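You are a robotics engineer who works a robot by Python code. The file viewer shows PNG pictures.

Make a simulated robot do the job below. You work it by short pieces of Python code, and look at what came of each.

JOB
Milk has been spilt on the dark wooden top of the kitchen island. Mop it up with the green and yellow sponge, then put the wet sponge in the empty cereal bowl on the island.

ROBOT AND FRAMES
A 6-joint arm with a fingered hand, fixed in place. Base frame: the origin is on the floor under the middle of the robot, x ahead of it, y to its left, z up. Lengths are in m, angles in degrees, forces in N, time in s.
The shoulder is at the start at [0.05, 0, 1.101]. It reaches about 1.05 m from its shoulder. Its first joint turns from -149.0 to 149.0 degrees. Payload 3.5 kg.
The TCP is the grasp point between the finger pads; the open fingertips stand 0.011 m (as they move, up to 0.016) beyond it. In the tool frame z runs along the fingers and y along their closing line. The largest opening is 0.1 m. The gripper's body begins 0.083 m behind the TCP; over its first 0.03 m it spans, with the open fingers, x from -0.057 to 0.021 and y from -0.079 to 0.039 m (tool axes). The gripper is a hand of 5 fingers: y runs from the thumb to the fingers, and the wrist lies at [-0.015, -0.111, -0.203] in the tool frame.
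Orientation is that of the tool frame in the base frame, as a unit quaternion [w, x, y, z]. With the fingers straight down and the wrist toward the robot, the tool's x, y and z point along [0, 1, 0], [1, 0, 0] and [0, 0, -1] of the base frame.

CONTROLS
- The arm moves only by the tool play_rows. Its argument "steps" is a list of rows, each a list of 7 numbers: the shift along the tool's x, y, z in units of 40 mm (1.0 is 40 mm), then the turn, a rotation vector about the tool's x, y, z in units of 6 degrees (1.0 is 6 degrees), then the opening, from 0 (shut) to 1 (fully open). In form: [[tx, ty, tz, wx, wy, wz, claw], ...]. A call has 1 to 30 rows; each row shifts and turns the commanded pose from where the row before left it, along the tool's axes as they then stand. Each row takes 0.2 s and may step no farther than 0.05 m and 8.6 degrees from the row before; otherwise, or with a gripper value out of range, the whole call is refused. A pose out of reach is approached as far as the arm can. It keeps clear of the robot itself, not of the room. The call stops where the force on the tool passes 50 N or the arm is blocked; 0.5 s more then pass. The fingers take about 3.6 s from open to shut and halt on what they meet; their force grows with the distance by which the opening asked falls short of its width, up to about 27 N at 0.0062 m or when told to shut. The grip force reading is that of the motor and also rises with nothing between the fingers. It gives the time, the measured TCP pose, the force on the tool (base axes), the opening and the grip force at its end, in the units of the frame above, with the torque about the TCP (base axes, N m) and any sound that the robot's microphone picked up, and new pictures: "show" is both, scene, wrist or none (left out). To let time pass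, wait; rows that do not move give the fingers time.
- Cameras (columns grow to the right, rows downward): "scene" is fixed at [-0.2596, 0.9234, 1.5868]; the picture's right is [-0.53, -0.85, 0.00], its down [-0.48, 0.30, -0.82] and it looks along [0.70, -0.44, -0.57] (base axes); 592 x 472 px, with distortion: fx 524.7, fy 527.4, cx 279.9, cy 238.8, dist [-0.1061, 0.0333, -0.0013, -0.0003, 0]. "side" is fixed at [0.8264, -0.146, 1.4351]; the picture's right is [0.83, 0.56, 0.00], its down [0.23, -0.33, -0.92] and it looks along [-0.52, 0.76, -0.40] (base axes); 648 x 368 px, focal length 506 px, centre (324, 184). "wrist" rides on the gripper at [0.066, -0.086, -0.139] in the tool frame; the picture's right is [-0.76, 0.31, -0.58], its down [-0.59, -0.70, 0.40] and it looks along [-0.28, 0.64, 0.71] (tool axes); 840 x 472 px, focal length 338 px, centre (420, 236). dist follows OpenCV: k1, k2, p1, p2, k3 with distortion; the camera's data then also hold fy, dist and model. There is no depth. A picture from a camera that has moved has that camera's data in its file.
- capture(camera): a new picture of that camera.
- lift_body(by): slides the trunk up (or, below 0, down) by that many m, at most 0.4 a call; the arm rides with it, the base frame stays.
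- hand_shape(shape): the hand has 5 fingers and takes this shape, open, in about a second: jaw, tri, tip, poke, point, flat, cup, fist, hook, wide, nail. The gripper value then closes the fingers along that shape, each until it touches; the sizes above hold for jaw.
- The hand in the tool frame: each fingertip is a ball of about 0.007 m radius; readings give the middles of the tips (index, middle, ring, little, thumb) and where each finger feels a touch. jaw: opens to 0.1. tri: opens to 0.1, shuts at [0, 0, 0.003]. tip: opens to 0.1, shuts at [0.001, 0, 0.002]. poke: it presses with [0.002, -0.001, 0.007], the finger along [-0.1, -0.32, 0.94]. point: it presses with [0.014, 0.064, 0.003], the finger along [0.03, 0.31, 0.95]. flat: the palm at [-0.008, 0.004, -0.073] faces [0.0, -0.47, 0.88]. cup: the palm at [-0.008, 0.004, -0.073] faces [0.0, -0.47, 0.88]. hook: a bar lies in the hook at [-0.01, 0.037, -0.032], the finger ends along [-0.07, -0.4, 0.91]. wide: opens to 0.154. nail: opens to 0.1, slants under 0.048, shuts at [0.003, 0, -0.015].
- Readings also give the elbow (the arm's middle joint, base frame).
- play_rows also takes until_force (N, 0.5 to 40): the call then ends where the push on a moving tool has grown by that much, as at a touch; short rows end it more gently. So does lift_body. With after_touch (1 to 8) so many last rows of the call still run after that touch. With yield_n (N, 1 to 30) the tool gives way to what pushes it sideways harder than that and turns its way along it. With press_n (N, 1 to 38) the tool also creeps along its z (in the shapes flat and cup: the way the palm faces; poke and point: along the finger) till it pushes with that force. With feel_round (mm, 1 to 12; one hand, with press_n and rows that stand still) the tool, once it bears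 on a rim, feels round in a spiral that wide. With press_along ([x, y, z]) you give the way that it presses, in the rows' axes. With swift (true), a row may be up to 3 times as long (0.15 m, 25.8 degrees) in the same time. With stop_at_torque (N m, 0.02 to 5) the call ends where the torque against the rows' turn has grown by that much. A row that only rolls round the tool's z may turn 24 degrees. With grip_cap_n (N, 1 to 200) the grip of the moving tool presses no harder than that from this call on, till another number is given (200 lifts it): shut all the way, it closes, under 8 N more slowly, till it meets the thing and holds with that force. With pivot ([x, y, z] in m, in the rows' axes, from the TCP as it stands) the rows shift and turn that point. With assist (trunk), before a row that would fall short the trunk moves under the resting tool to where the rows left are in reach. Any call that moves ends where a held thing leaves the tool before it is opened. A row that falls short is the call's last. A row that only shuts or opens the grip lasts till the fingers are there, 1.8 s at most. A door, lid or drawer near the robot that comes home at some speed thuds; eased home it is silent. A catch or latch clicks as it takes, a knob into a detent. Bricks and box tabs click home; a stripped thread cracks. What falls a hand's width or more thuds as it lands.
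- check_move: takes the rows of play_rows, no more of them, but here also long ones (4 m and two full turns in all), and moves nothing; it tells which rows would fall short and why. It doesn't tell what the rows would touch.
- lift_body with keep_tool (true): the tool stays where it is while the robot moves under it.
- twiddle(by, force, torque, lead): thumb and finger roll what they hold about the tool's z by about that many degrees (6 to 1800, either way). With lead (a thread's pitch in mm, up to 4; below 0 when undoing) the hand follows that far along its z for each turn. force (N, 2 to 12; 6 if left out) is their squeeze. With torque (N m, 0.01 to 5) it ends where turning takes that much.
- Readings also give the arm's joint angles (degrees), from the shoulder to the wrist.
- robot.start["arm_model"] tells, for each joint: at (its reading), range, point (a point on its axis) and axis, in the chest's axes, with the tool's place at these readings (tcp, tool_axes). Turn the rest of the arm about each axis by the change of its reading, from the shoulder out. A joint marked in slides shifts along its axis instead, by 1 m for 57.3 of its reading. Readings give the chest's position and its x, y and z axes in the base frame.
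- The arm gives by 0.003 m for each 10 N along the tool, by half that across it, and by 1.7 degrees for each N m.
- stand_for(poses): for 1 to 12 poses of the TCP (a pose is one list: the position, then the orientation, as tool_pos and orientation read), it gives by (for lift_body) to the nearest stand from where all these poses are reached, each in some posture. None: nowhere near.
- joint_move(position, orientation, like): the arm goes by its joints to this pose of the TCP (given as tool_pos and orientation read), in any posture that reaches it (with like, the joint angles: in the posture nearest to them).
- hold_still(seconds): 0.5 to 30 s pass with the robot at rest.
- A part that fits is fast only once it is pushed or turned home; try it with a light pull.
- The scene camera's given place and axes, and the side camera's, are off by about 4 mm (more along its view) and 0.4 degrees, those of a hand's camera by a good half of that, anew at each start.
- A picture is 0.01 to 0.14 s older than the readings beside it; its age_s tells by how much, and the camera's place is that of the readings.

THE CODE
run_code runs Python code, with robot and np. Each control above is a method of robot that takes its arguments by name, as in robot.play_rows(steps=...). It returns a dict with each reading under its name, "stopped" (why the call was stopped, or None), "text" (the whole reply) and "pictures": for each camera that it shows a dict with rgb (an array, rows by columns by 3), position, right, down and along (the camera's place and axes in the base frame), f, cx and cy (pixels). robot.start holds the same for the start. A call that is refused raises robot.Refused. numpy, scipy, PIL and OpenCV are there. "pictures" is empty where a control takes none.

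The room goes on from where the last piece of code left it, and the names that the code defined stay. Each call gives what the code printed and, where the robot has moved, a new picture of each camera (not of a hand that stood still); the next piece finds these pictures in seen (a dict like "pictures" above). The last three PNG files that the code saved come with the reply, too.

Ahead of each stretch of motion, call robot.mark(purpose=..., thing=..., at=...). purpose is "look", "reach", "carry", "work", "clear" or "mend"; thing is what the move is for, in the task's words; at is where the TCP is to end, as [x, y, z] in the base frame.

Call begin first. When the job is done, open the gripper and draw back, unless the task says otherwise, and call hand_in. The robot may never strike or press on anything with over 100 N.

Request:
begin()

```text
The code runs in /workdir/runs/start0.
time_s: 0.0
tool_pos: [0.6901, 0.2721, 1.2391]
orientation: [0.0, 0.707, 0.707, 0.0]
contact_force: [0.5, 0.5, -0.6]
ft_torque: [-0.01, 0.0, 0.0]
finger_gap: 0.1
grip_force: 0.1
shape: jaw
fingertips: [[0.0054, 0.0556, -0.0002], [-0.0113, 0.0567, 0.0038], [-0.0277, 0.0571, 0.0005], [-0.0426, 0.053, -0.0207], [0.0, -0.0578, 0.0029]]
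joint angles: [-25.7, 120.0, 0.0, 11.5, -15.2, -86.0, 22.2]
elbow: [0.5022, 0.219, 1.3931]
trunk travel left (down, up): [-0.596, 0.114]
chest position: [-0.0004, 0.0017, 1.1005]
chest axes: [[1.0, 0.0, 0.0006], [0.0, 1.0, -0.0012], [-0.0006, 0.0012, 1.0]]
at 0 s; pictures: scene, wrist, side
```

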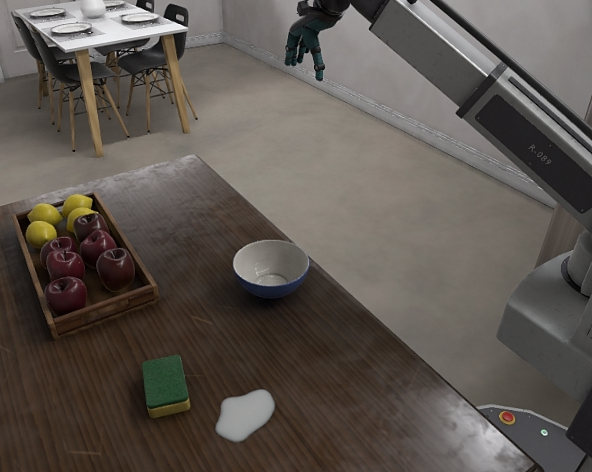

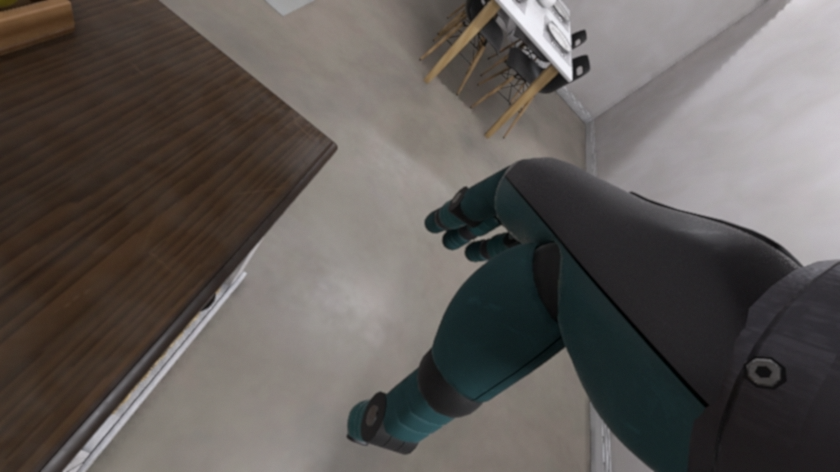

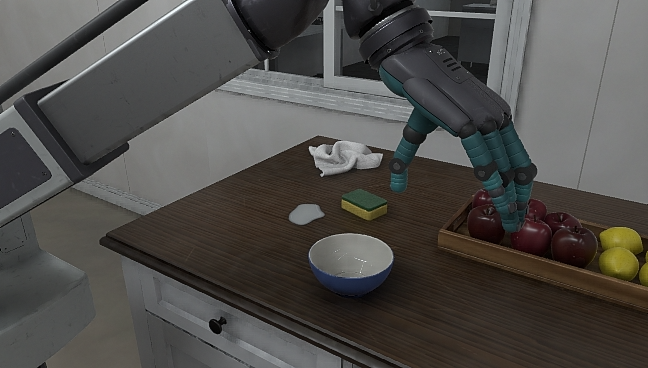

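```python
from PIL import Image
import cv2, json
S=robot.start
print({k:v for k,v in S.items() if k not in('pictures','text')})
for k,p in S['pictures'].items():
    print(k,{a:b for a,b in p.items() if a!='rgb'})
def crop(p,box,s,name):
    im=Image.fromarray(np.asarray(p['rgb']).astype(np.uint8)).crop(box)
    im=im.resize((im.width*s,im.height*s),Image.BICUBIC); im.save(name)
P=S['pictures']
crop(P['scene'],(120,330,300,460),6,'a.png')
crop(P['side'],(270,170,420,310),7,'b.png')
crop(P['scene'],(210,220,330,320),8,'c.png')
```

```text
{'stopped': None, 'time_s': 0.0, 'tool_pos': [0.6901, 0.2721, 1.2391], 'orientation': [0.0, 0.707, 0.707, 0.0], 'contact_force': [0.5, 0.5, -0.6], 'ft_torque': [-0.01, 0.0, 0.0], 'finger_gap': 0.1, 'grip_force': 0.1, 'shape': 'jaw', 'fingertips': [[0.0054, 0.0556, -0.0002], [-0.0113, 0.0567, 0.0038], [-0.0277, 0.0571, 0.0005], [-0.0426, 0.053, -0.0207], [0.0, -0.0578, 0.0029]], 'joint angles': [-25.7, 120.0, 0.0, 11.5, -15.2, -86.0, 22.2], 'elbow': [0.5022, 0.219, 1.3931], 'trunk travel left (down, up)': [-0.596, 0.114], 'chest position': [-0.0004, 0.0017, 1.1005], 'chest axes': [[1.0, 0.0, 0.0006], [0.0, 1.0, -0.0012], [-0.0006, 0.0012, 1.0]], 'arm_model': {'at': [-25.75, 120.04, 0.0, 11.47, -15.17, -86.01, 22.15], 'range': [[-147.0, 147.0], [38.0, 138.0], [0.0, 0.0], [0.0, 19.0], [-164.0, 164.0], [-115.0, 115.0], [-172.0, 172.0]], 'point': [[0.0506, -0.0012, -0.1297], [0.0507, -0.0014, 0.0003], [0.3315, 0.1338, 0.1805], [0.5033, 0.2164, 0.2907], [0.5033, 0.2164, 0.2907], [0.5813, 0.254, 0.3407], [0.6203, 0.2541, 0.2888]], 'axis': [[-0.0006, 0.0012, -1.0], [0.4344, -0.9007, -0.0014], [0.0, 0.0, 0.0], [0.78, 0.3754, 0.5006], [0.78, 0.3754, 0.5006], [0.3014, -0.9265, 0.2253], [0.6013, 0.0013, -0.799]], 'slides': [False, False, False, True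, False, False, False], 'tcp': [0.6923, 0.2693, 0.1377], 'tool_axes': [[-0.0001, 1.0, 0.0016], [1.0, 0.0001, -0.0007], [-0.0007, 0.0016, -1.0]]}}
scene {'position': array([-0.2596,  0.9234,  1.5868]), 'right': array([-0.5293, -0.8484,  0.    ]), 'down': array([-0.4831,  0.3014, -0.822 ]), 'along': array([ 0.6974, -0.4351, -0.5694]), 'f': 524.7, 'cx': 279.9, 'cy': 238.8, 'fy': 527.4, 'dist': array([-0.1061,  0.0333, -0.0013, -0.0003,  0.    ]), 'model': 'radial', 'age_s': 0.075}
wrist {'position': array([0.6045, 0.3387, 1.3773]), 'right': array([ 0.3077, -0.7566,  0.5768]), 'down': array([-0.7028, -0.5894, -0.3983]), 'along': array([ 0.6414, -0.2829, -0.7132]), 'f': 337.7, 'cx': 420.0, 'cy': 236.0, 'age_s': 0.073}
side {'position': array([ 0.8264, -0.146 ,  1.4351]), 'right': array([0.8263, 0.5633, 0.    ]), 'down': array([ 0.2264, -0.3321, -0.9157]), 'along': array([-0.5158,  0.7566, -0.4019]), 'f': 505.5, 'cx': 324.0, 'cy': 184.0, 'age_s': 0.098}
at 0 s; pictures: a.png, b.png, c.png
```

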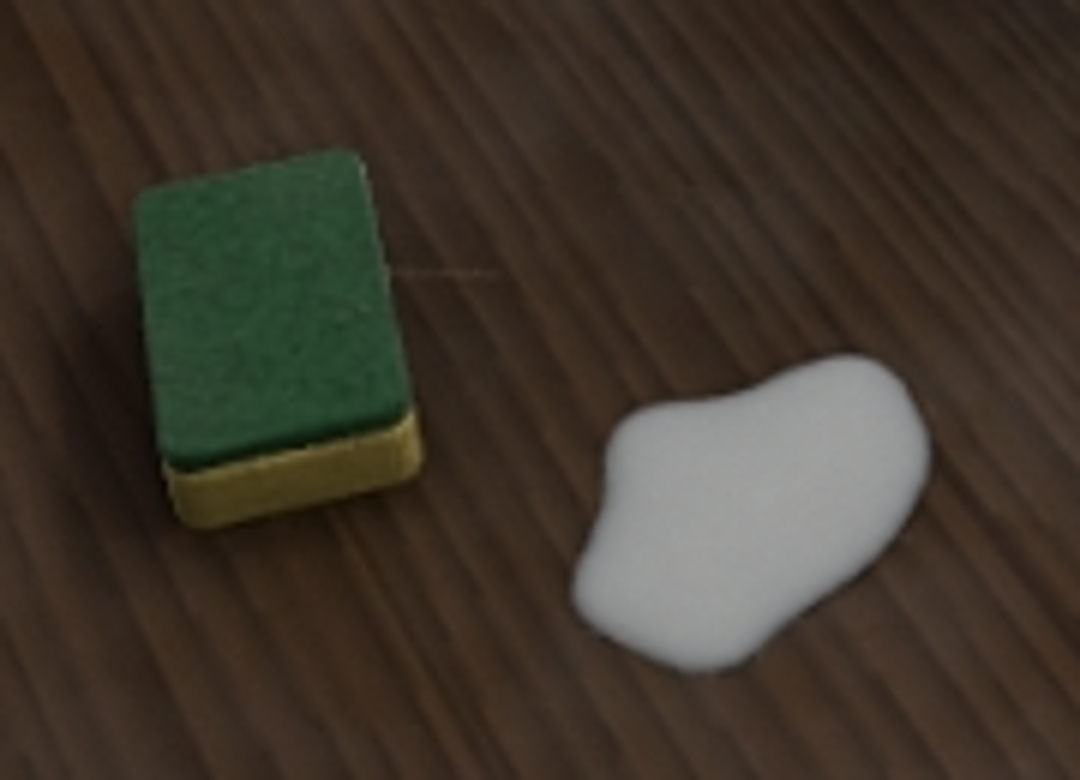

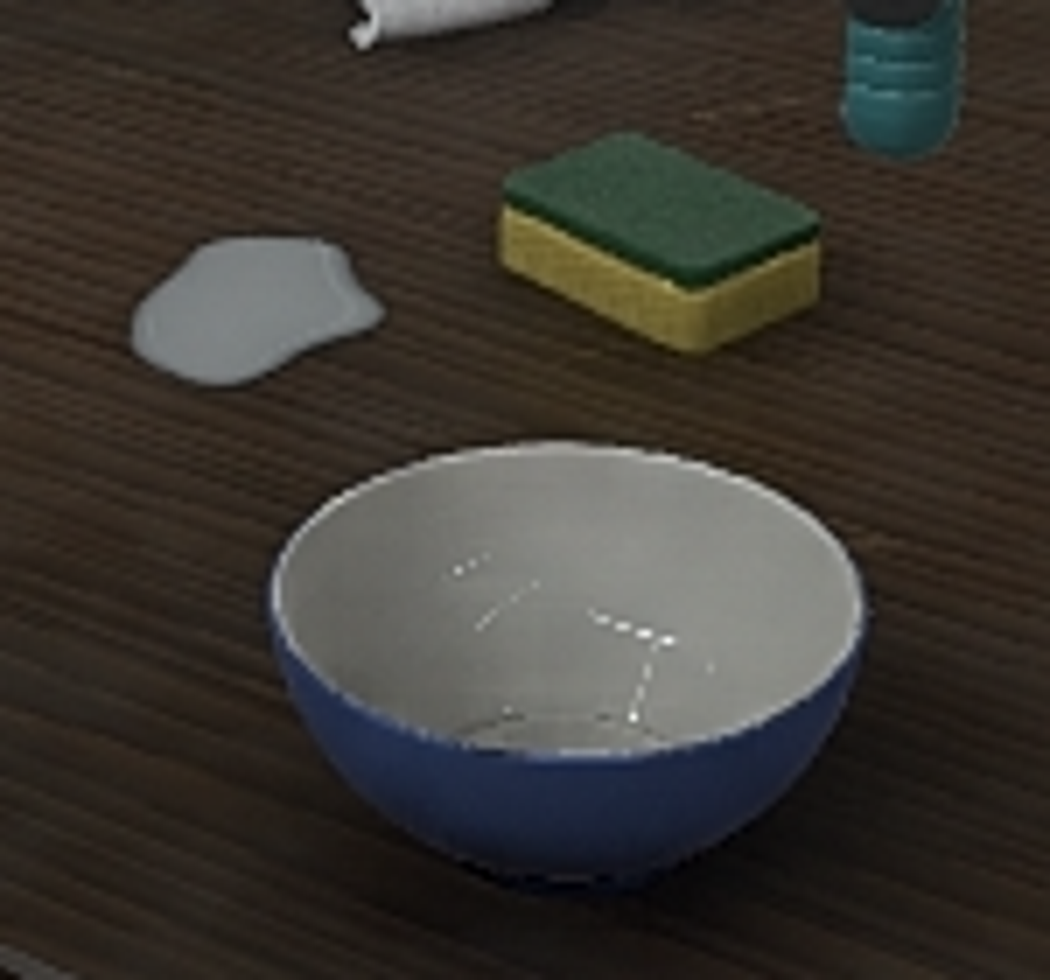

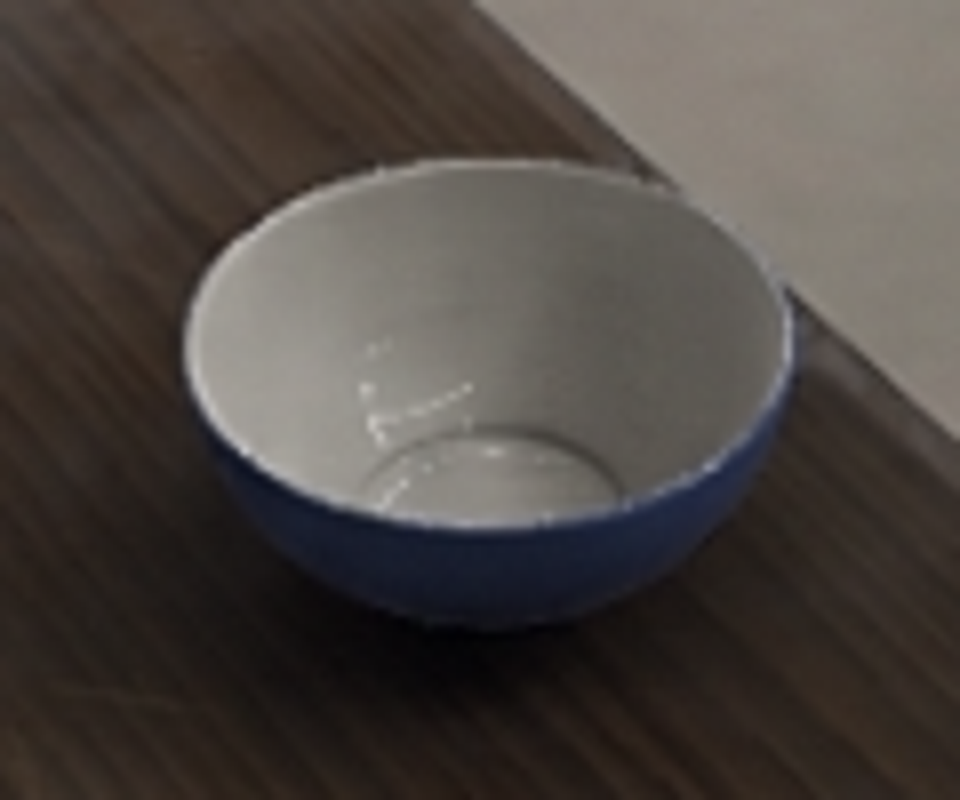

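```python
from scipy.spatial.transform import Rotation as R, Slerp
from scipy.optimize import least_squares
def ray(p,uv):
    u,v=uv
    if 'dist' in p:
        K=np.array([[p['f'],0,p['cx']],[0,p['fy'],p['cy']],[0,0,1]])
        x,y=cv2.undistortPoints(np.array([[[u,v]]],float),K,np.array(p['dist']))[0,0]
    else: x,y=(u-p['cx'])/p['f'],(v-p['cy'])/p['f']
    d=x*p['right']+y*p['down']+p['along']; return np.array(p['position']),d/np.linalg.norm(d)
def proj(p,X):
    X=np.atleast_2d(X)-p['position']
    c=np.stack([X@p['right'],X@p['down'],X@p['along']],1)
    if 'dist' in p:
        K=np.array([[p['f'],0,p['cx']],[0,p['fy'],p['cy']],[0,0,1]])
        return cv2.projectPoints(c,np.zeros(3),np.zeros(3),K,np.array(p['dist']))[0][:,0]
    return c[:,:2]/c[:,2:]*p['f']+[p['cx'],p['cy']]
def tri(rs):
    A=sum(np.eye(3)-np.outer(d,d) for o,d in rs); b=sum((np.eye(3)-np.outer(d,d))@o for o,d in rs)
    X=np.linalg.solve(A,b); return X,[np.linalg.norm(np.cross(X-o,d)) for o,d in rs]
def onz(p,uv,z):
    o,d=ray(p,uv); return o+d*(z-o[2])/d[2]
np.set_printoptions(precision=4,suppress=True)
A=lambda u,v:(120+u/6-.5,330+v/6-.5)
B=lambda u,v:(270+u/7-.5,170+v/7-.5)
C=lambda u,v:(210+u/8-.5,220+v/8-.5)
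sc,sd=P['scene'],P['side']
for a,b in [((128,195),(830,217)),((358,143),(695,272)),((415,405),(493,188)),((163,462),(622,126)),((755,515),(250,305))]:
    print(tri([ray(sc,A(*a)),ray(sd,B(*b))]))
# island corner
print(tri([ray(sc,(196,154)),ray(P['wrist'],(337,146))]))
# bowl rim
rc=[C(*q) for q in [(187,350),(230,245),(330,182),(480,160),(640,180),(740,240),(795,330),(760,425),(660,495),(490,528),(340,503),(235,440)]]
rd=[B(*q) for q in [(272,600),(320,515),(430,460),(560,442),(700,462),(810,520),(865,605),(820,685),(700,742),(570,757),(430,735),(320,680)]]
def res(x):
    return [np.linalg.norm(onz(p,q,x[2])[:2]-x[:2])-x[3] for p,qs in((sc,rc),(sd,rd)) for q in qs]
r=least_squares(res,[.5,.45,.95,.07]); print(r.x,np.abs(r.fun).max())
```

```text
(array([0.3579, 0.8063, 0.9336]), [np.float64(0.0020859148395164177), np.float64(0.0020859148395164237)])
(array([0.3422, 0.7443, 0.9344]), [np.float64(0.0020356120253615523), np.float64(0.002035612025361621)])
(array([0.2524, 0.7668, 0.9316]), [np.float64(0.002720562567851046), np.float64(0.002720562567851234)])
(array([0.2657, 0.8296, 0.935 ]), [np.float64(0.003141304060035453), np.float64(0.003141304060035563)])
(array([0.1993, 0.6989, 0.9002]), [np.float64(0.0016255854075882677), np.float64(0.00162558540758829)])
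(array([1.0849, 0.3784, 0.9024]), [np.float64(0.0024797401274389893), np.float64(0.002479740127438871)])
[0.4395 0.5065 0.9708 0.0734] 0.00312216531994082
at 0 s; pictures: none, as the robot has not moved
```

```python
def topview(p,z=0.9,x0=0.0,x1=0.6,y0=0.35,y1=1.0,s=1500,grid=True):
    xs=np.arange(x0,x1,1/s); ys=np.arange(y1,y0,-1/s)
    X,Y=np.meshgrid(xs,ys); pts=np.stack([X.ravel(),Y.ravel(),np.full(X.size,z)],1)
    Xc=pts-p['position']; c=np.stack([Xc@p['right'],Xc@p['down'],Xc@p['along']],1)
    x=c[:,0]/c[:,2]; y=c[:,1]/c[:,2]
    if 'dist' in p:
        k1,k2,p1,p2,k3=p['dist']; r2=x*x+y*y; f=1+k1*r2+k2*r2*r2
        x,y=x*f+2*p1*x*y+p2*(r2+2*x*x), y*f+p1*(r2+2*y*y)+2*p2*x*y
    u=(x*p['f']+p['cx']).reshape(X.shape).astype(np.float32); v=(y*p.get('fy',p['f'])+p['cy']).reshape(X.shape).astype(np.float32)
    im=cv2.remap(np.asarray(p['rgb']).astype(np.uint8),u,v,cv2.INTER_CUBIC)
    if grid:
        for g in np.arange(np.ceil(x0*20)/20,x1,.05):
            c_=int((g-x0)*s); cv2.line(im,(c_,0),(c_,im.shape[0]),(90,90,140),1); cv2.putText(im,'%.2f'%g,(c_+2,14),0,.45,(255,255,0),1)
        for g in np.arange(np.ceil(y0*20)/20,y1,.05):
            r_=int((y1-g)*s); cv2.line(im,(0,r_),(im.shape[1],r_),(90,90,140),1); cv2.putText(im,'%.2f'%g,(2,r_-2),0,.45,(255,255,0),1)
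    return im
Image.fromarray(topview(sc)).save('a.png'); Image.fromarray(topview(sd,x0=-.15,y1=1.25,s=1100)).save('b.png')
cs=np.array([onz(sc,A(*a),0.933) for a in [(128,195),(358,143),(415,405),(163,462)]]); print(cs,cs.mean(0))
cs2=np.array([onz(sd,B(*a),0.933) for a in [(830,217),(695,272),(493,188),(622,126)]]); print(cs2,cs2.mean(0))
for c in (cs,cs2):
    l=(c[0]+c[1]-c[2]-c[3])/2; w=(c[0]+c[3]-c[1]-c[2])/2
    print(np.linalg.norm(l),np.degrees(np.arctan2(l[1],l[0])),np.linalg.norm(w),np.degrees(np.arctan2(w[1],w[0])))
g=np.asarray(sc['rgb']).astype(np.uint8); m=np.zeros(g.shape[:2],np.uint8); m[380:450,205:285]=(g[380:450,205:285,2]>90)
cn=max(cv2.findContours(m,cv2.RETR_EXTERNAL,cv2.CHAIN_APPROX_NONE)[0],key=len)[:,0]
milk=np.array([onz(sc,q,0.901) for q in cn]); print(milk.min(0),milk.max(0))
def Rdown(yaw):
    a=np.radians(yaw); y=np.array([np.cos(a),np.sin(a),0]); z=np.array([0,0,-1.]); return R.from_matrix(np.stack([np.cross(y,z),y,z],1))
def q2R(q): return R.from_quat([q[1],q[2],q[3],q[0]])
def R2q(r): q=r.as_quat(); return [q[3],q[0],q[1],q[2]]
print(robot.stand_for(poses=[list(p)+R2q(Rdown(y)) for p,y in [((.305,.787,.92),76),((.305,.787,1.02),76),((.12,.72,.92),76),((.28,.66,.92),76),((.44,.507,.94),76),((.44,.507,1.06),76)]]))
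```

```text
[[0.3608 0.8072 0.933 ]
 [0.3456 0.745  0.933 ]
 [0.254  0.7686 0.933 ]
 [0.2706 0.831  0.933 ]] [0.3077 0.788  0.933 ]
[[0.357  0.8042 0.933 ]
 [0.3404 0.7439 0.933 ]
 [0.2534 0.7608 0.933 ]
 [0.263  0.8288 0.933 ]] [0.3035 0.7844 0.933 ]
0.09396321974664658 -14.621666630043167 0.06429662733354606 75.7371948696961
0.0928716023771444 -12.89781371871504 0.06551148924130049 78.46647894071052
[0.1647 0.6459 0.901 ] [0.2451 0.7513 0.901 ]
{'stopped': None, 'text': 'by: 0.0', 'by': 0.0, 'pictures': {}}
at 0 s; pictures: scene, wrist, side, a.png, b.png
```

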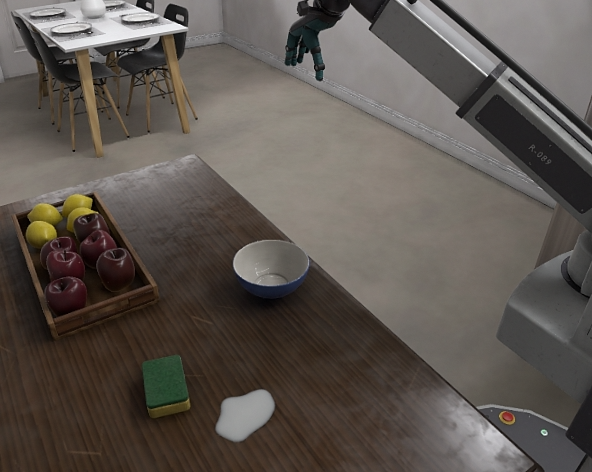

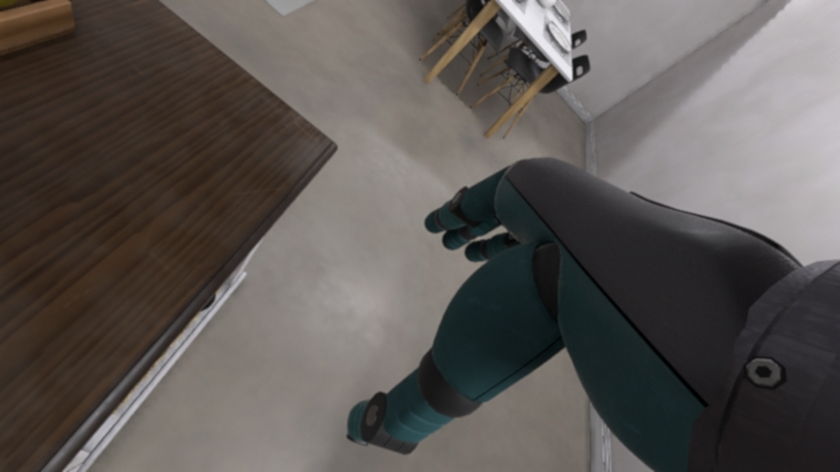

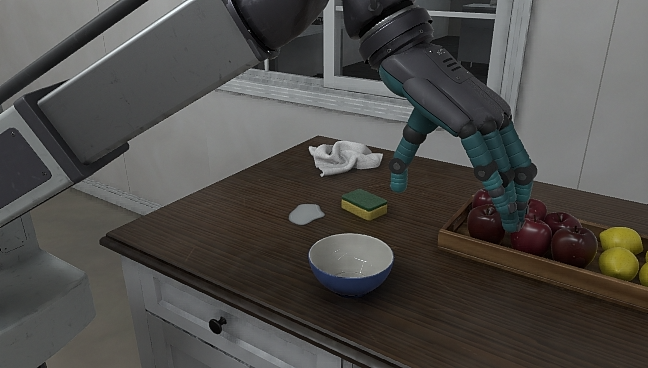

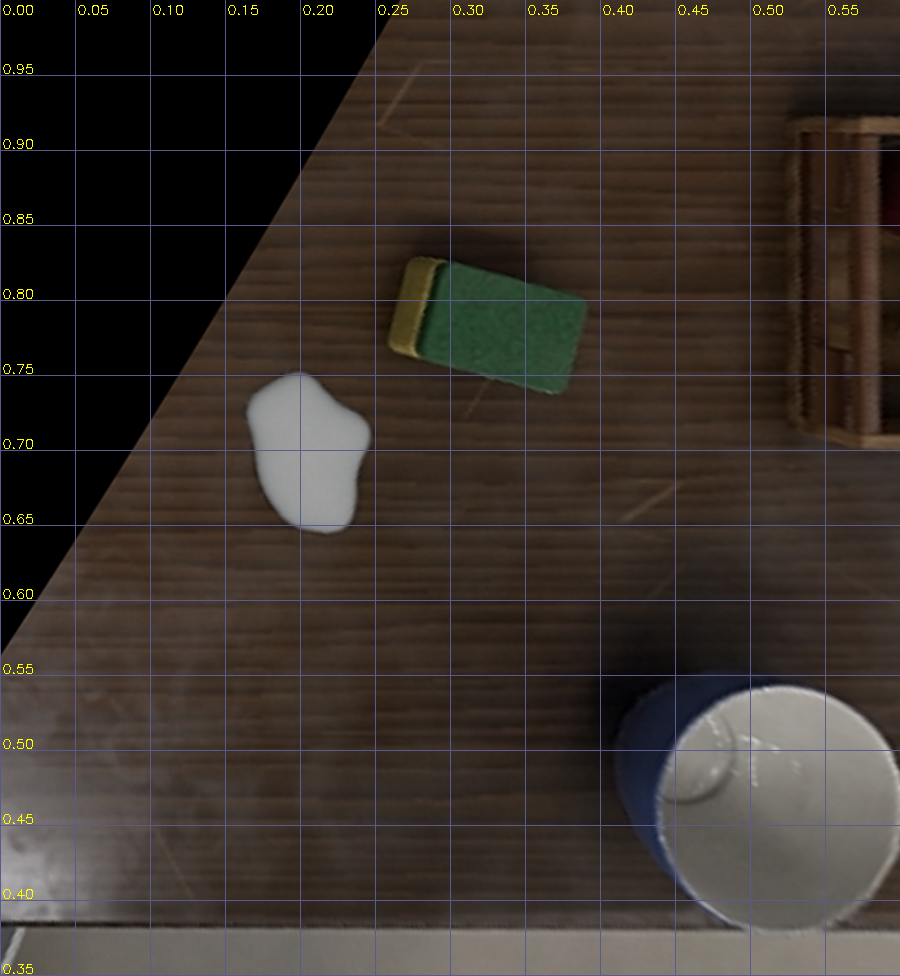

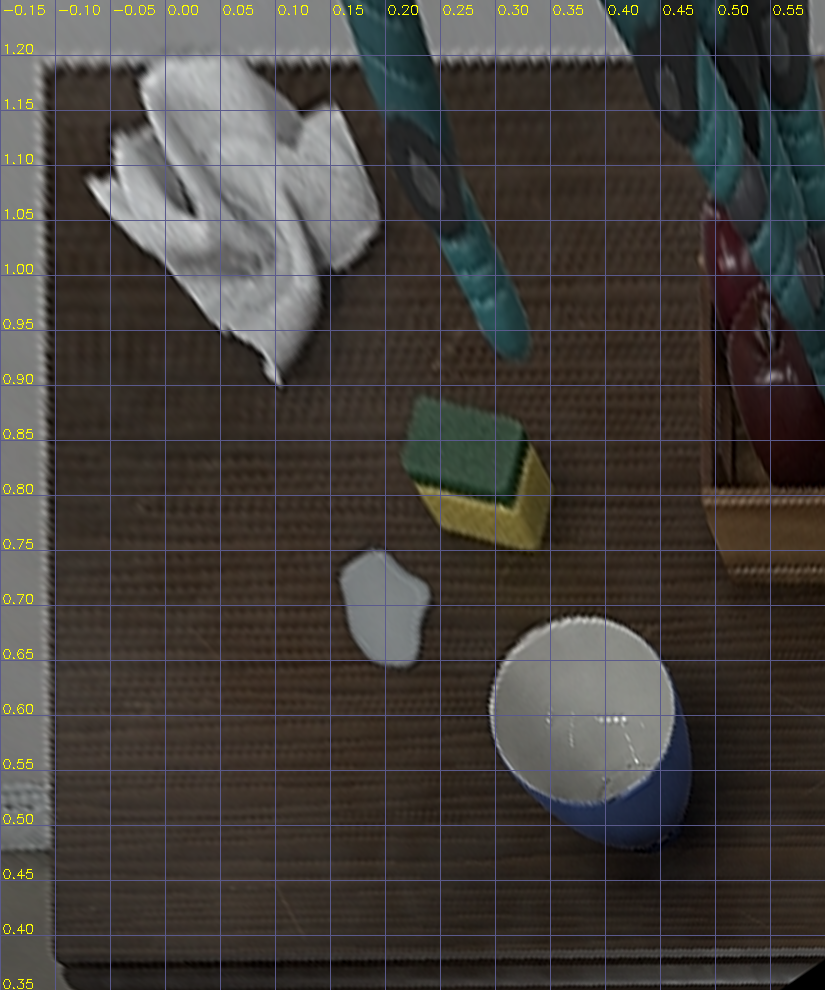

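```python
from scipy.interpolate import CubicSpline
def rows_from(p0,R0,poses):
    rows=[];p=np.array(p0,float);r=R0
    for p1,r1,g in poses:
        t=r.inv().apply(np.array(p1)-p)/.04; w=np.degrees((r.inv()*r1).as_rotvec())/6
        rows.append([*map(float,t),*map(float,w),float(g)]); p=np.array(p1,float); r=r1
    return rows
def bez(pts,n=400):
    t=np.linspace(0,1,n)[:,None]; L=[np.array(p,float)[None]+0*t for p in pts]
    while len(L)>1: L=[(1-t)*a+t*b for a,b in zip(L[:-1],L[1:])]
    return L[0]
def ease(n,ramp=3):
    v=np.minimum(1,np.minimum((np.arange(n)+.7)/ramp,(np.arange(n)[::-1]+.7)/ramp)); return np.cumsum(v)/v.sum()
def along(curve,R0,R1,g0,g1,n,ramp=3,rot_end=1.):
    s=np.r_[0,np.cumsum(np.linalg.norm(np.diff(curve,axis=0),axis=1))]; s/=s[-1]
    sl=Slerp([0,1],R.concatenate([R0,R1]))
    return [(np.array([np.interp(u,s,curve[:,i]) for i in range(3)]),sl(min(1,u/rot_end)),g0+(g1-g0)*min(u,1)) for u in ease(n,ramp)]
def pose(r): return np.array(r['tool_pos']),q2R(r['orientation'])
YAW=76.5; Rg=Rdown(YAW)
spc=np.array([.3055,.7865,0]); grasp=spc+Rg.apply([.005,0,0]); 
p0,R0=pose(S); pre=grasp+[0,0,.985]
poses=along(bez([p0,[.58,.58,1.2],grasp+[0,0,1.14],pre]),R0,Rg,1,.92,22,rot_end=.88)
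rows=rows_from(p0,R0,poses); print(max(np.linalg.norm(r[:3]) for r in rows)*.04)
ck=robot.check_move(steps=rows); print(ck['text'])
```

```text
0.03816431223857619
every row is in reach
fingertips at the last pose, as now bent (base frame): [[0.309, 0.842, 0.985], [0.326, 0.84, 0.981], [0.343, 0.836, 0.985], [0.356, 0.828, 1.006], [0.289, 0.731, 0.982]]
at 0 s; pictures: scene, wrist, side
```

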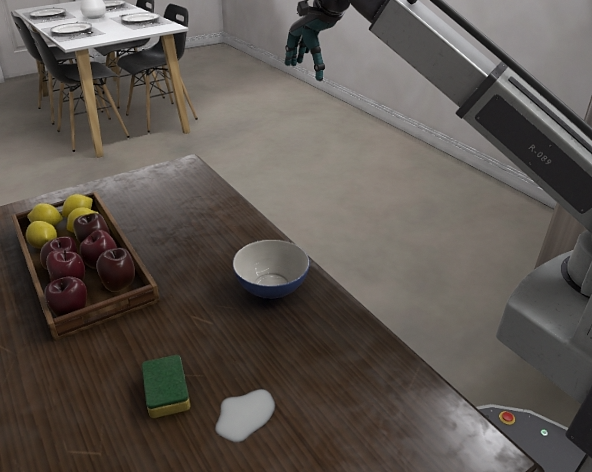

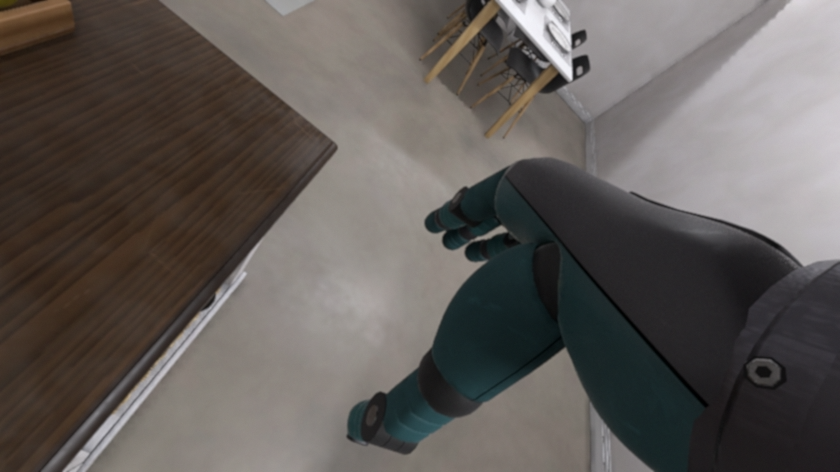

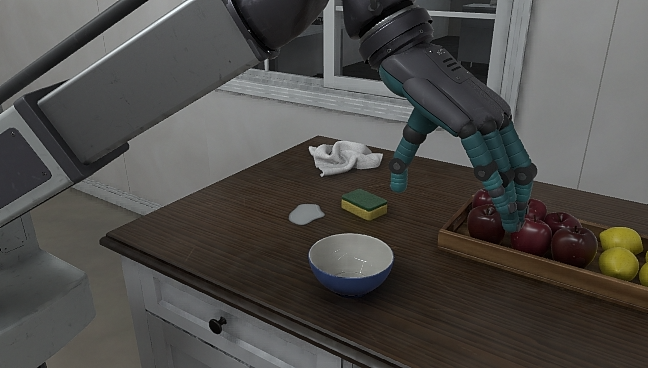

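```python
robot.mark(purpose="reach",thing="green and yellow sponge",at=[float(grasp[0]),float(grasp[1]),.922])
r=robot.play_rows(steps=rows); print(r['text'])
```

```text
time_s: 5.4
tool_pos: [0.3022, 0.7878, 0.9843]
orientation: [0.001, 0.118, 0.993, -0.001]
contact_force: [0.5, 0.0, 0.0]
ft_torque: [-0.01, 0.02, 0.01]
finger_gap: 0.093
grip_force: 0.0
shape: jaw
fingertips: [[0.0061, 0.0529, 0.0011], [-0.0107, 0.0526, 0.0049], [-0.0267, 0.0538, 0.0006], [-0.0426, 0.0518, -0.0193], [0.0001, -0.0544, 0.0032]]
joint angles: [-70.3, 97.0, 0.0, 13.8, 4.3, -60.1, -7.0]
elbow: [0.2575, 0.5808, 1.1767]
joints allow a turn about the tool's z of: [90.0, -60.0]
trunk travel left (down, up): [-0.596, 0.114]
chest position: [-0.0018, 0.0019, 1.1007]
chest axes: [[1.0, 0.0, 0.0013], [0.0, 1.0, -0.0022], [-0.0013, 0.0022, 1.0]]
at 5 s; pictures: scene, wrist, side
```

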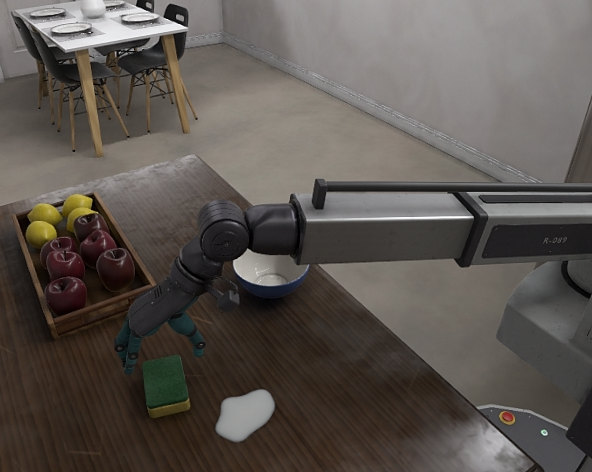

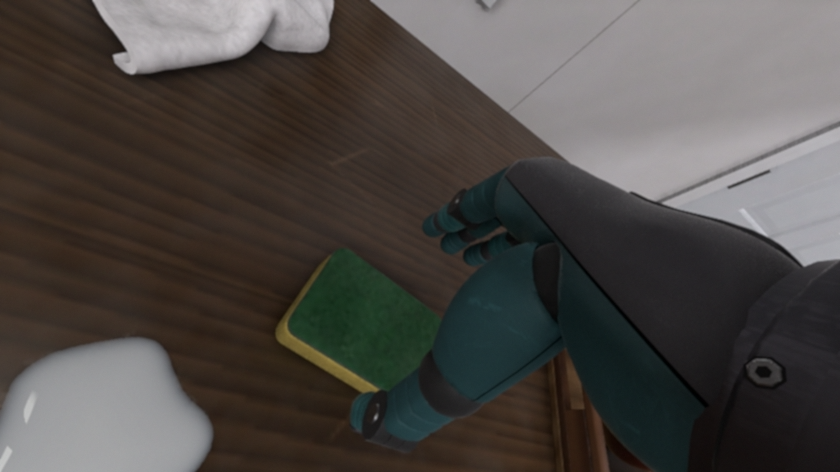

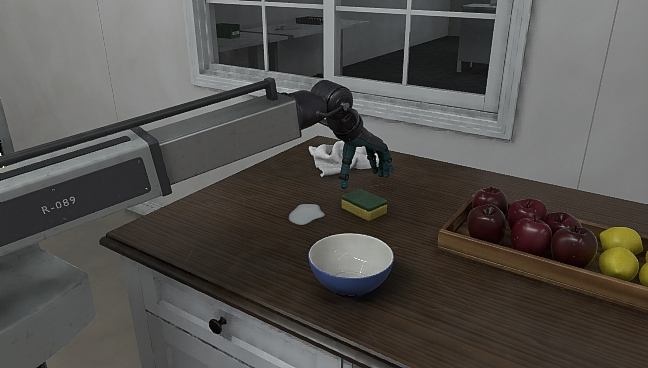

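```python
W=seen['wrist']; V1=dict(seen)
def box(c,Rr,L=.094,Wd=.064,z0=.9,z1=.933):
    return np.array([np.r_[(np.array(c)+Rr.apply([a*L/2,b*Wd/2,0]))[:2],z] for z in(z0,z1) for a,b in[(1,1),(1,-1),(-1,-1),(-1,1)]])
def over(p,pts,boxc,s,name,extra=None):
    im=np.asarray(Image.fromarray(np.asarray(p['rgb']).astype(np.uint8)).crop(boxc).resize(((boxc[2]-boxc[0])*s,(boxc[3]-boxc[1])*s),Image.BICUBIC)).copy()
    im=np.clip(im*1.5,0,255).astype(np.uint8)
    T=lambda X:((proj(p,X)-boxc[:2]+.5)*s).astype(int)
    if pts is not None:
        u=T(pts)
        for i in range(4):
            for a,b in[(i,(i+1)%4),(4+i,4+(i+1)%4),(i,i+4)]: cv2.line(im,tuple(map(int,u[a])),tuple(map(int,u[b])),(255,0,0),1)
    if extra is not None:
        for q in T(extra): cv2.circle(im,tuple(map(int,q)),3,(255,255,0),-1)
    Image.fromarray(im).save(name)
p,Rc=pose(r); tips=p+Rc.apply(r['fingertips'])
bx=box(spc,Rg)
over(W,bx,(240,180,520,460),3,'a.png',tips); over(seen['scene'],bx,(100,310,230,430),7,'b.png',tips); over(seen['side'],bx,(320,140,410,230),9,'c.png',tips)
print(tri([ray(W,(341,245)),ray(sc,A(163,462)),ray(sd,B(622,126))]))
print(tri([ray(W,(287,329)),ray(sc,A(415,405)),ray(sd,B(493,188))]))
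```

```text
(array([0.2677, 0.8293, 0.9356]), [np.float64(0.0031755965236628277), np.float64(0.002152834243181016), np.float64(0.004617411590834889)])
(array([0.2538, 0.7683, 0.9322]), [np.float64(0.004100675394454682), np.float64(0.0007102595690024704), np.float64(0.004768359374321893)])
at 5 s; pictures: a.png, b.png, c.png
```

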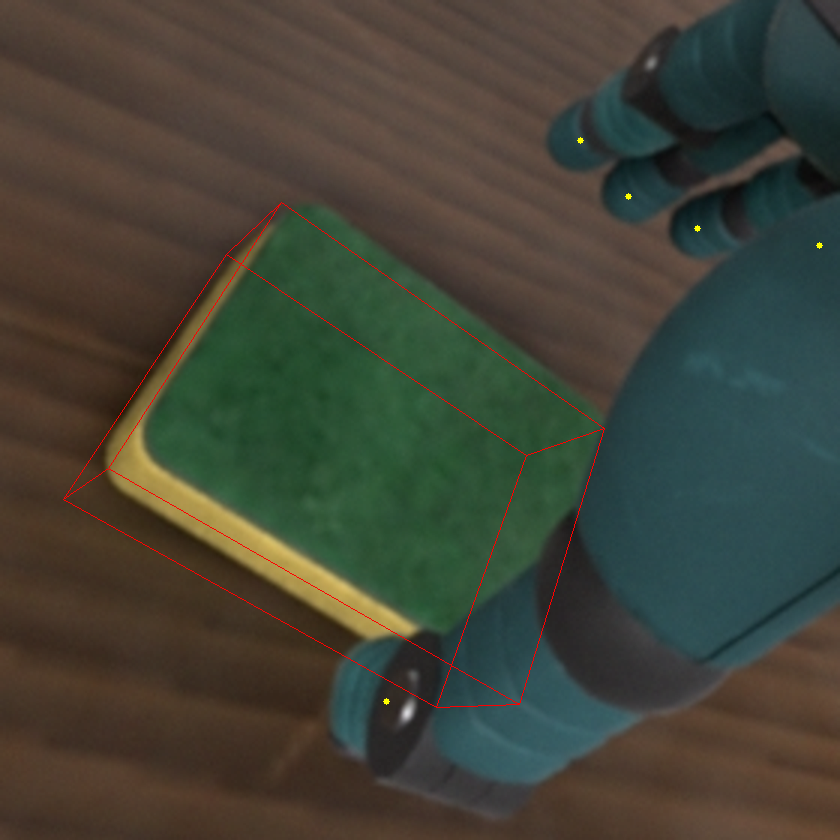

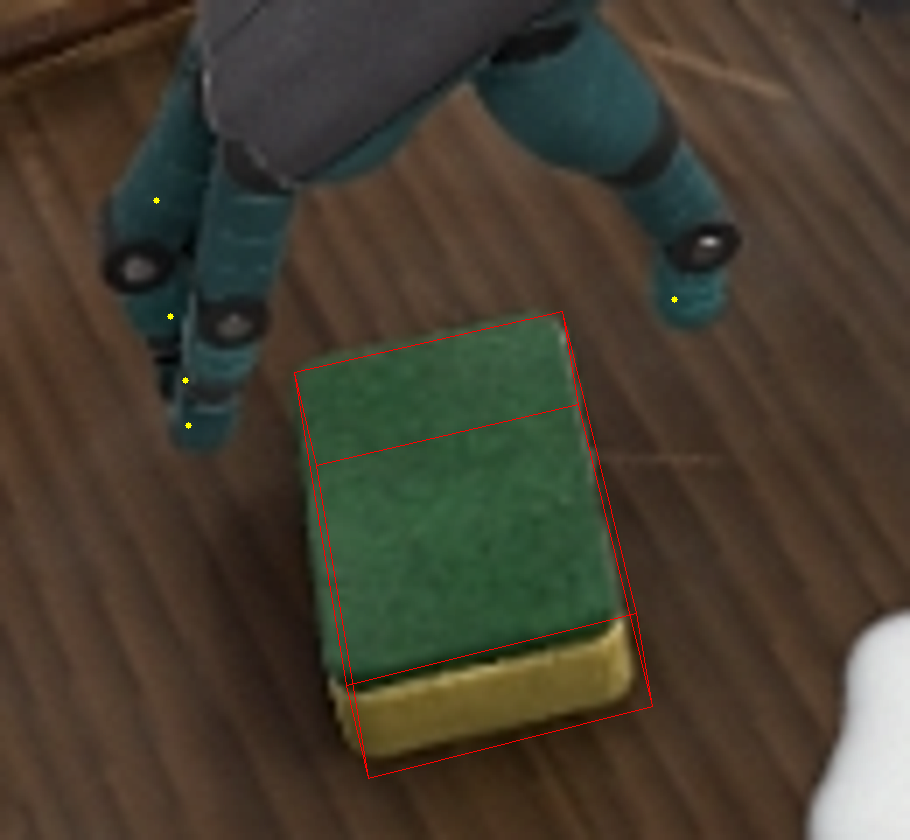

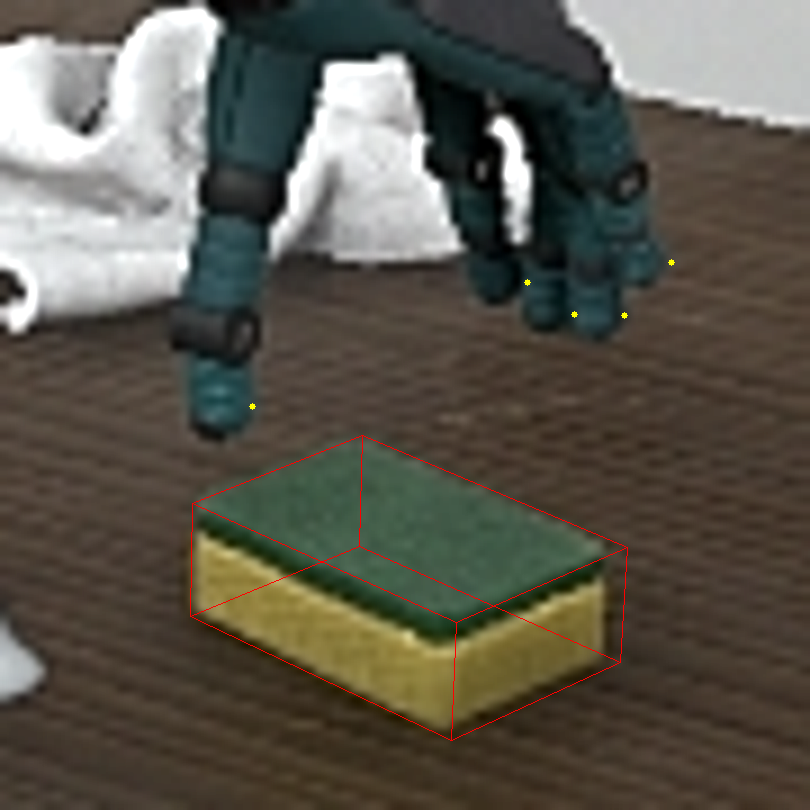

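```python
def fixcam(p,rv):
    q=dict(p); Rr=R.from_rotvec(rv)
    for k in('right','down','along'): q[k]=Rr.apply(np.array(p[k]))
    return q
obs_sc={0:(100+203/7-.5,310+422/7-.5),4:(100+692/7-.5,310+297/7-.5)}
obs_sd={0:(320+494/9-.5,140+279/9-.5),1:(320+546/9-.5,140+310/9-.5),2:(320+595/9-.5,140+314/9-.5),4:(320+219/9-.5,140+405/9-.5)}
def fit(p,obs): return least_squares(lambda v:np.r_[np.concatenate([proj(fixcam(p,v),tips[i])[0]-o for i,o in obs.items()]),v*60],np.zeros(3)).x
vsc,vsd=fit(sc,obs_sc),fit(sd,obs_sd); print(np.degrees(vsc),np.degrees(vsd))
sc2,sd2=fixcam(sc,vsc),fixcam(sd,vsd)
X=[tri([ray(sc2,A(*a)),ray(sd2,B(*b))]) for a,b in [((128,195),(830,217)),((358,143),(695,272)),((415,405),(493,188)),((163,462),(622,126)),((755,515),(250,305))]]
for x in X: print(x)
print(np.mean([x[0] for x in X[:4]],0))
rb=least_squares(lambda x:[np.linalg.norm(onz(p,q,x[2])[:2]-x[:2])-x[3] for p,qs in((sc2,rc),(sd2,rd)) for q in qs],[.5,.45,.95,.07]); print(rb.x,np.abs(rb.fun).max())
ims=[topview(c,z=.901,x0=.12,x1=.38,y0=.6,y1=.95,s=1500) for c in(sc2,sd2,W)]
Image.fromarray(np.hstack(ims)).save('a.png')
```

```text
[ 0.1185 -0.0343  0.2101] [ 0.0486 -0.1282 -0.3654]
(array([0.363 , 0.8105, 0.9314]), [np.float64(0.00020030183762075648), np.float64(0.00020030183762073295)])
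(array([0.347 , 0.7483, 0.9324]), [np.float64(0.0002281162729542047), np.float64(0.00022811627295429417)])
(array([0.2571, 0.7708, 0.9296]), [np.float64(0.0005295119748887014), np.float64(0.0005295119748887733)])
(array([0.2707, 0.8338, 0.9328]), [np.float64(0.000876126941936615), np.float64(0.0008761269419366404)])
(array([0.2036, 0.7028, 0.8984]), [np.float64(0.0006292788498442613), np.float64(0.0006292788498440472)])
[0.3095 0.7908 0.9315]
[0.4431 0.5103 0.9694 0.0736] 0.0025292323187226795
at 5 s; pictures: a.png
```

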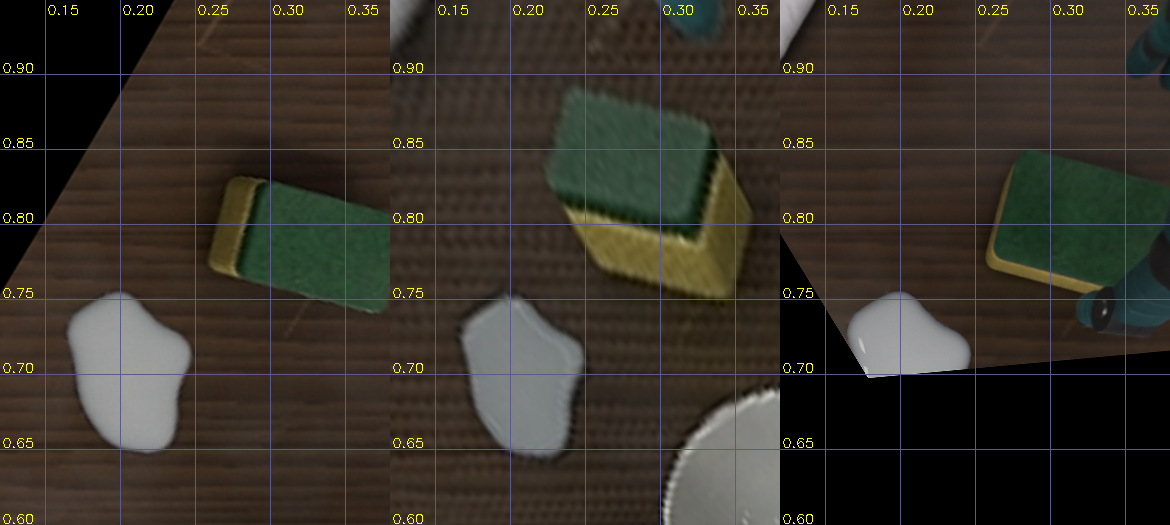

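```python
spc=np.array([.3093,.7908,0]); Rg=Rdown(76); grasp=spc+Rg.apply([.004,0,0])+[0,0,.923]
robot.mark(purpose="reach",thing="green and yellow sponge",at=grasp.tolist())
p,Rc=pose(r)
poses=along(bez([p,grasp+[0,0,.035],grasp]),Rc,Rg,.92,.84,6,ramp=2)
rows=rows_from(p,Rc,poses)+[[0,0,0,0,0,0,0]]*2
r=robot.play_rows(steps=rows,grip_cap_n=12); print(r['text'])
```

```text
time_s: 11.2
tool_pos: [0.3062, 0.7928, 0.924]
orientation: [0.001, 0.118, 0.993, -0.001]
contact_force: [0.9, -0.1, 2.7]
mean force: [0.29, -0.33, 2.16]
ft_torque: [-0.03, 0.03, 0.0]
finger_gap: 0.0189
grip_force: 12.0
shape: jaw
fingertips: [[0.0059, 0.011, 0.0033], [-0.0112, 0.005, 0.0041], [-0.0279, 0.0057, 0.0009], [-0.043, 0.0054, -0.0133], [0.0022, -0.0303, 0.0037]]
joint angles: [-70.1, 92.1, 0.0, 13.8, 4.6, -55.3, -7.7]
elbow: [0.2606, 0.5844, 1.1275]
joints allow a turn about the tool's z of: [90.0, -60.0]
trunk travel left (down, up): [-0.596, 0.114]
chest position: [-0.0018, 0.0017, 1.1008]
chest axes: [[1.0, 0.0, 0.0013], [0.0, 1.0, -0.0021], [-0.0013, 0.0021, 1.0]]
at 11 s; pictures: scene, wrist, side
```

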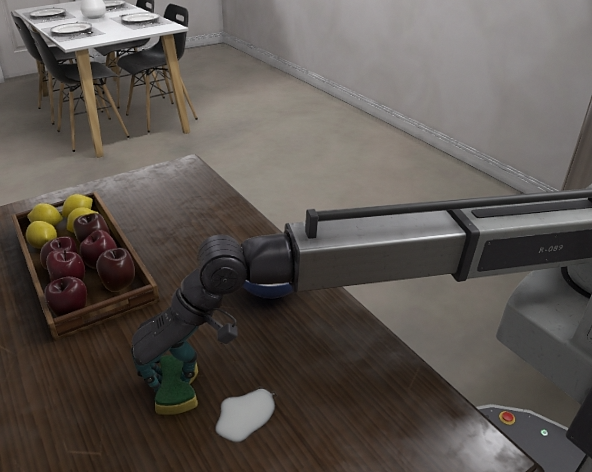

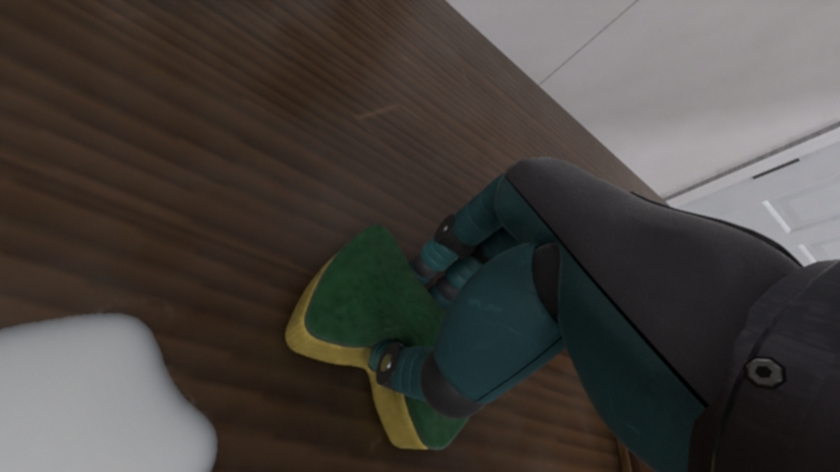

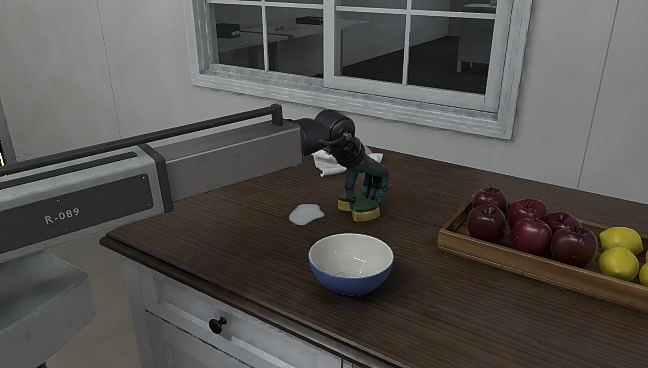

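```python
def cams(v=None):
    v=v or seen
    return fixcam(v['scene'],vsc),fixcam(v['side'],vsd),v.get('wrist')
a_,b_,w_=cams(); p,Rc=pose(r); tips=p+Rc.apply(r['fingertips'])
over(w_,None,(240,180,520,460),3,'a.png',tips); over(a_,None,(100,310,300,450),5,'b.png',tips); over(b_,None,(320,140,410,230),9,'c.png',tips)
```

```text
at 11 s; pictures: a.png, b.png, c.png
```

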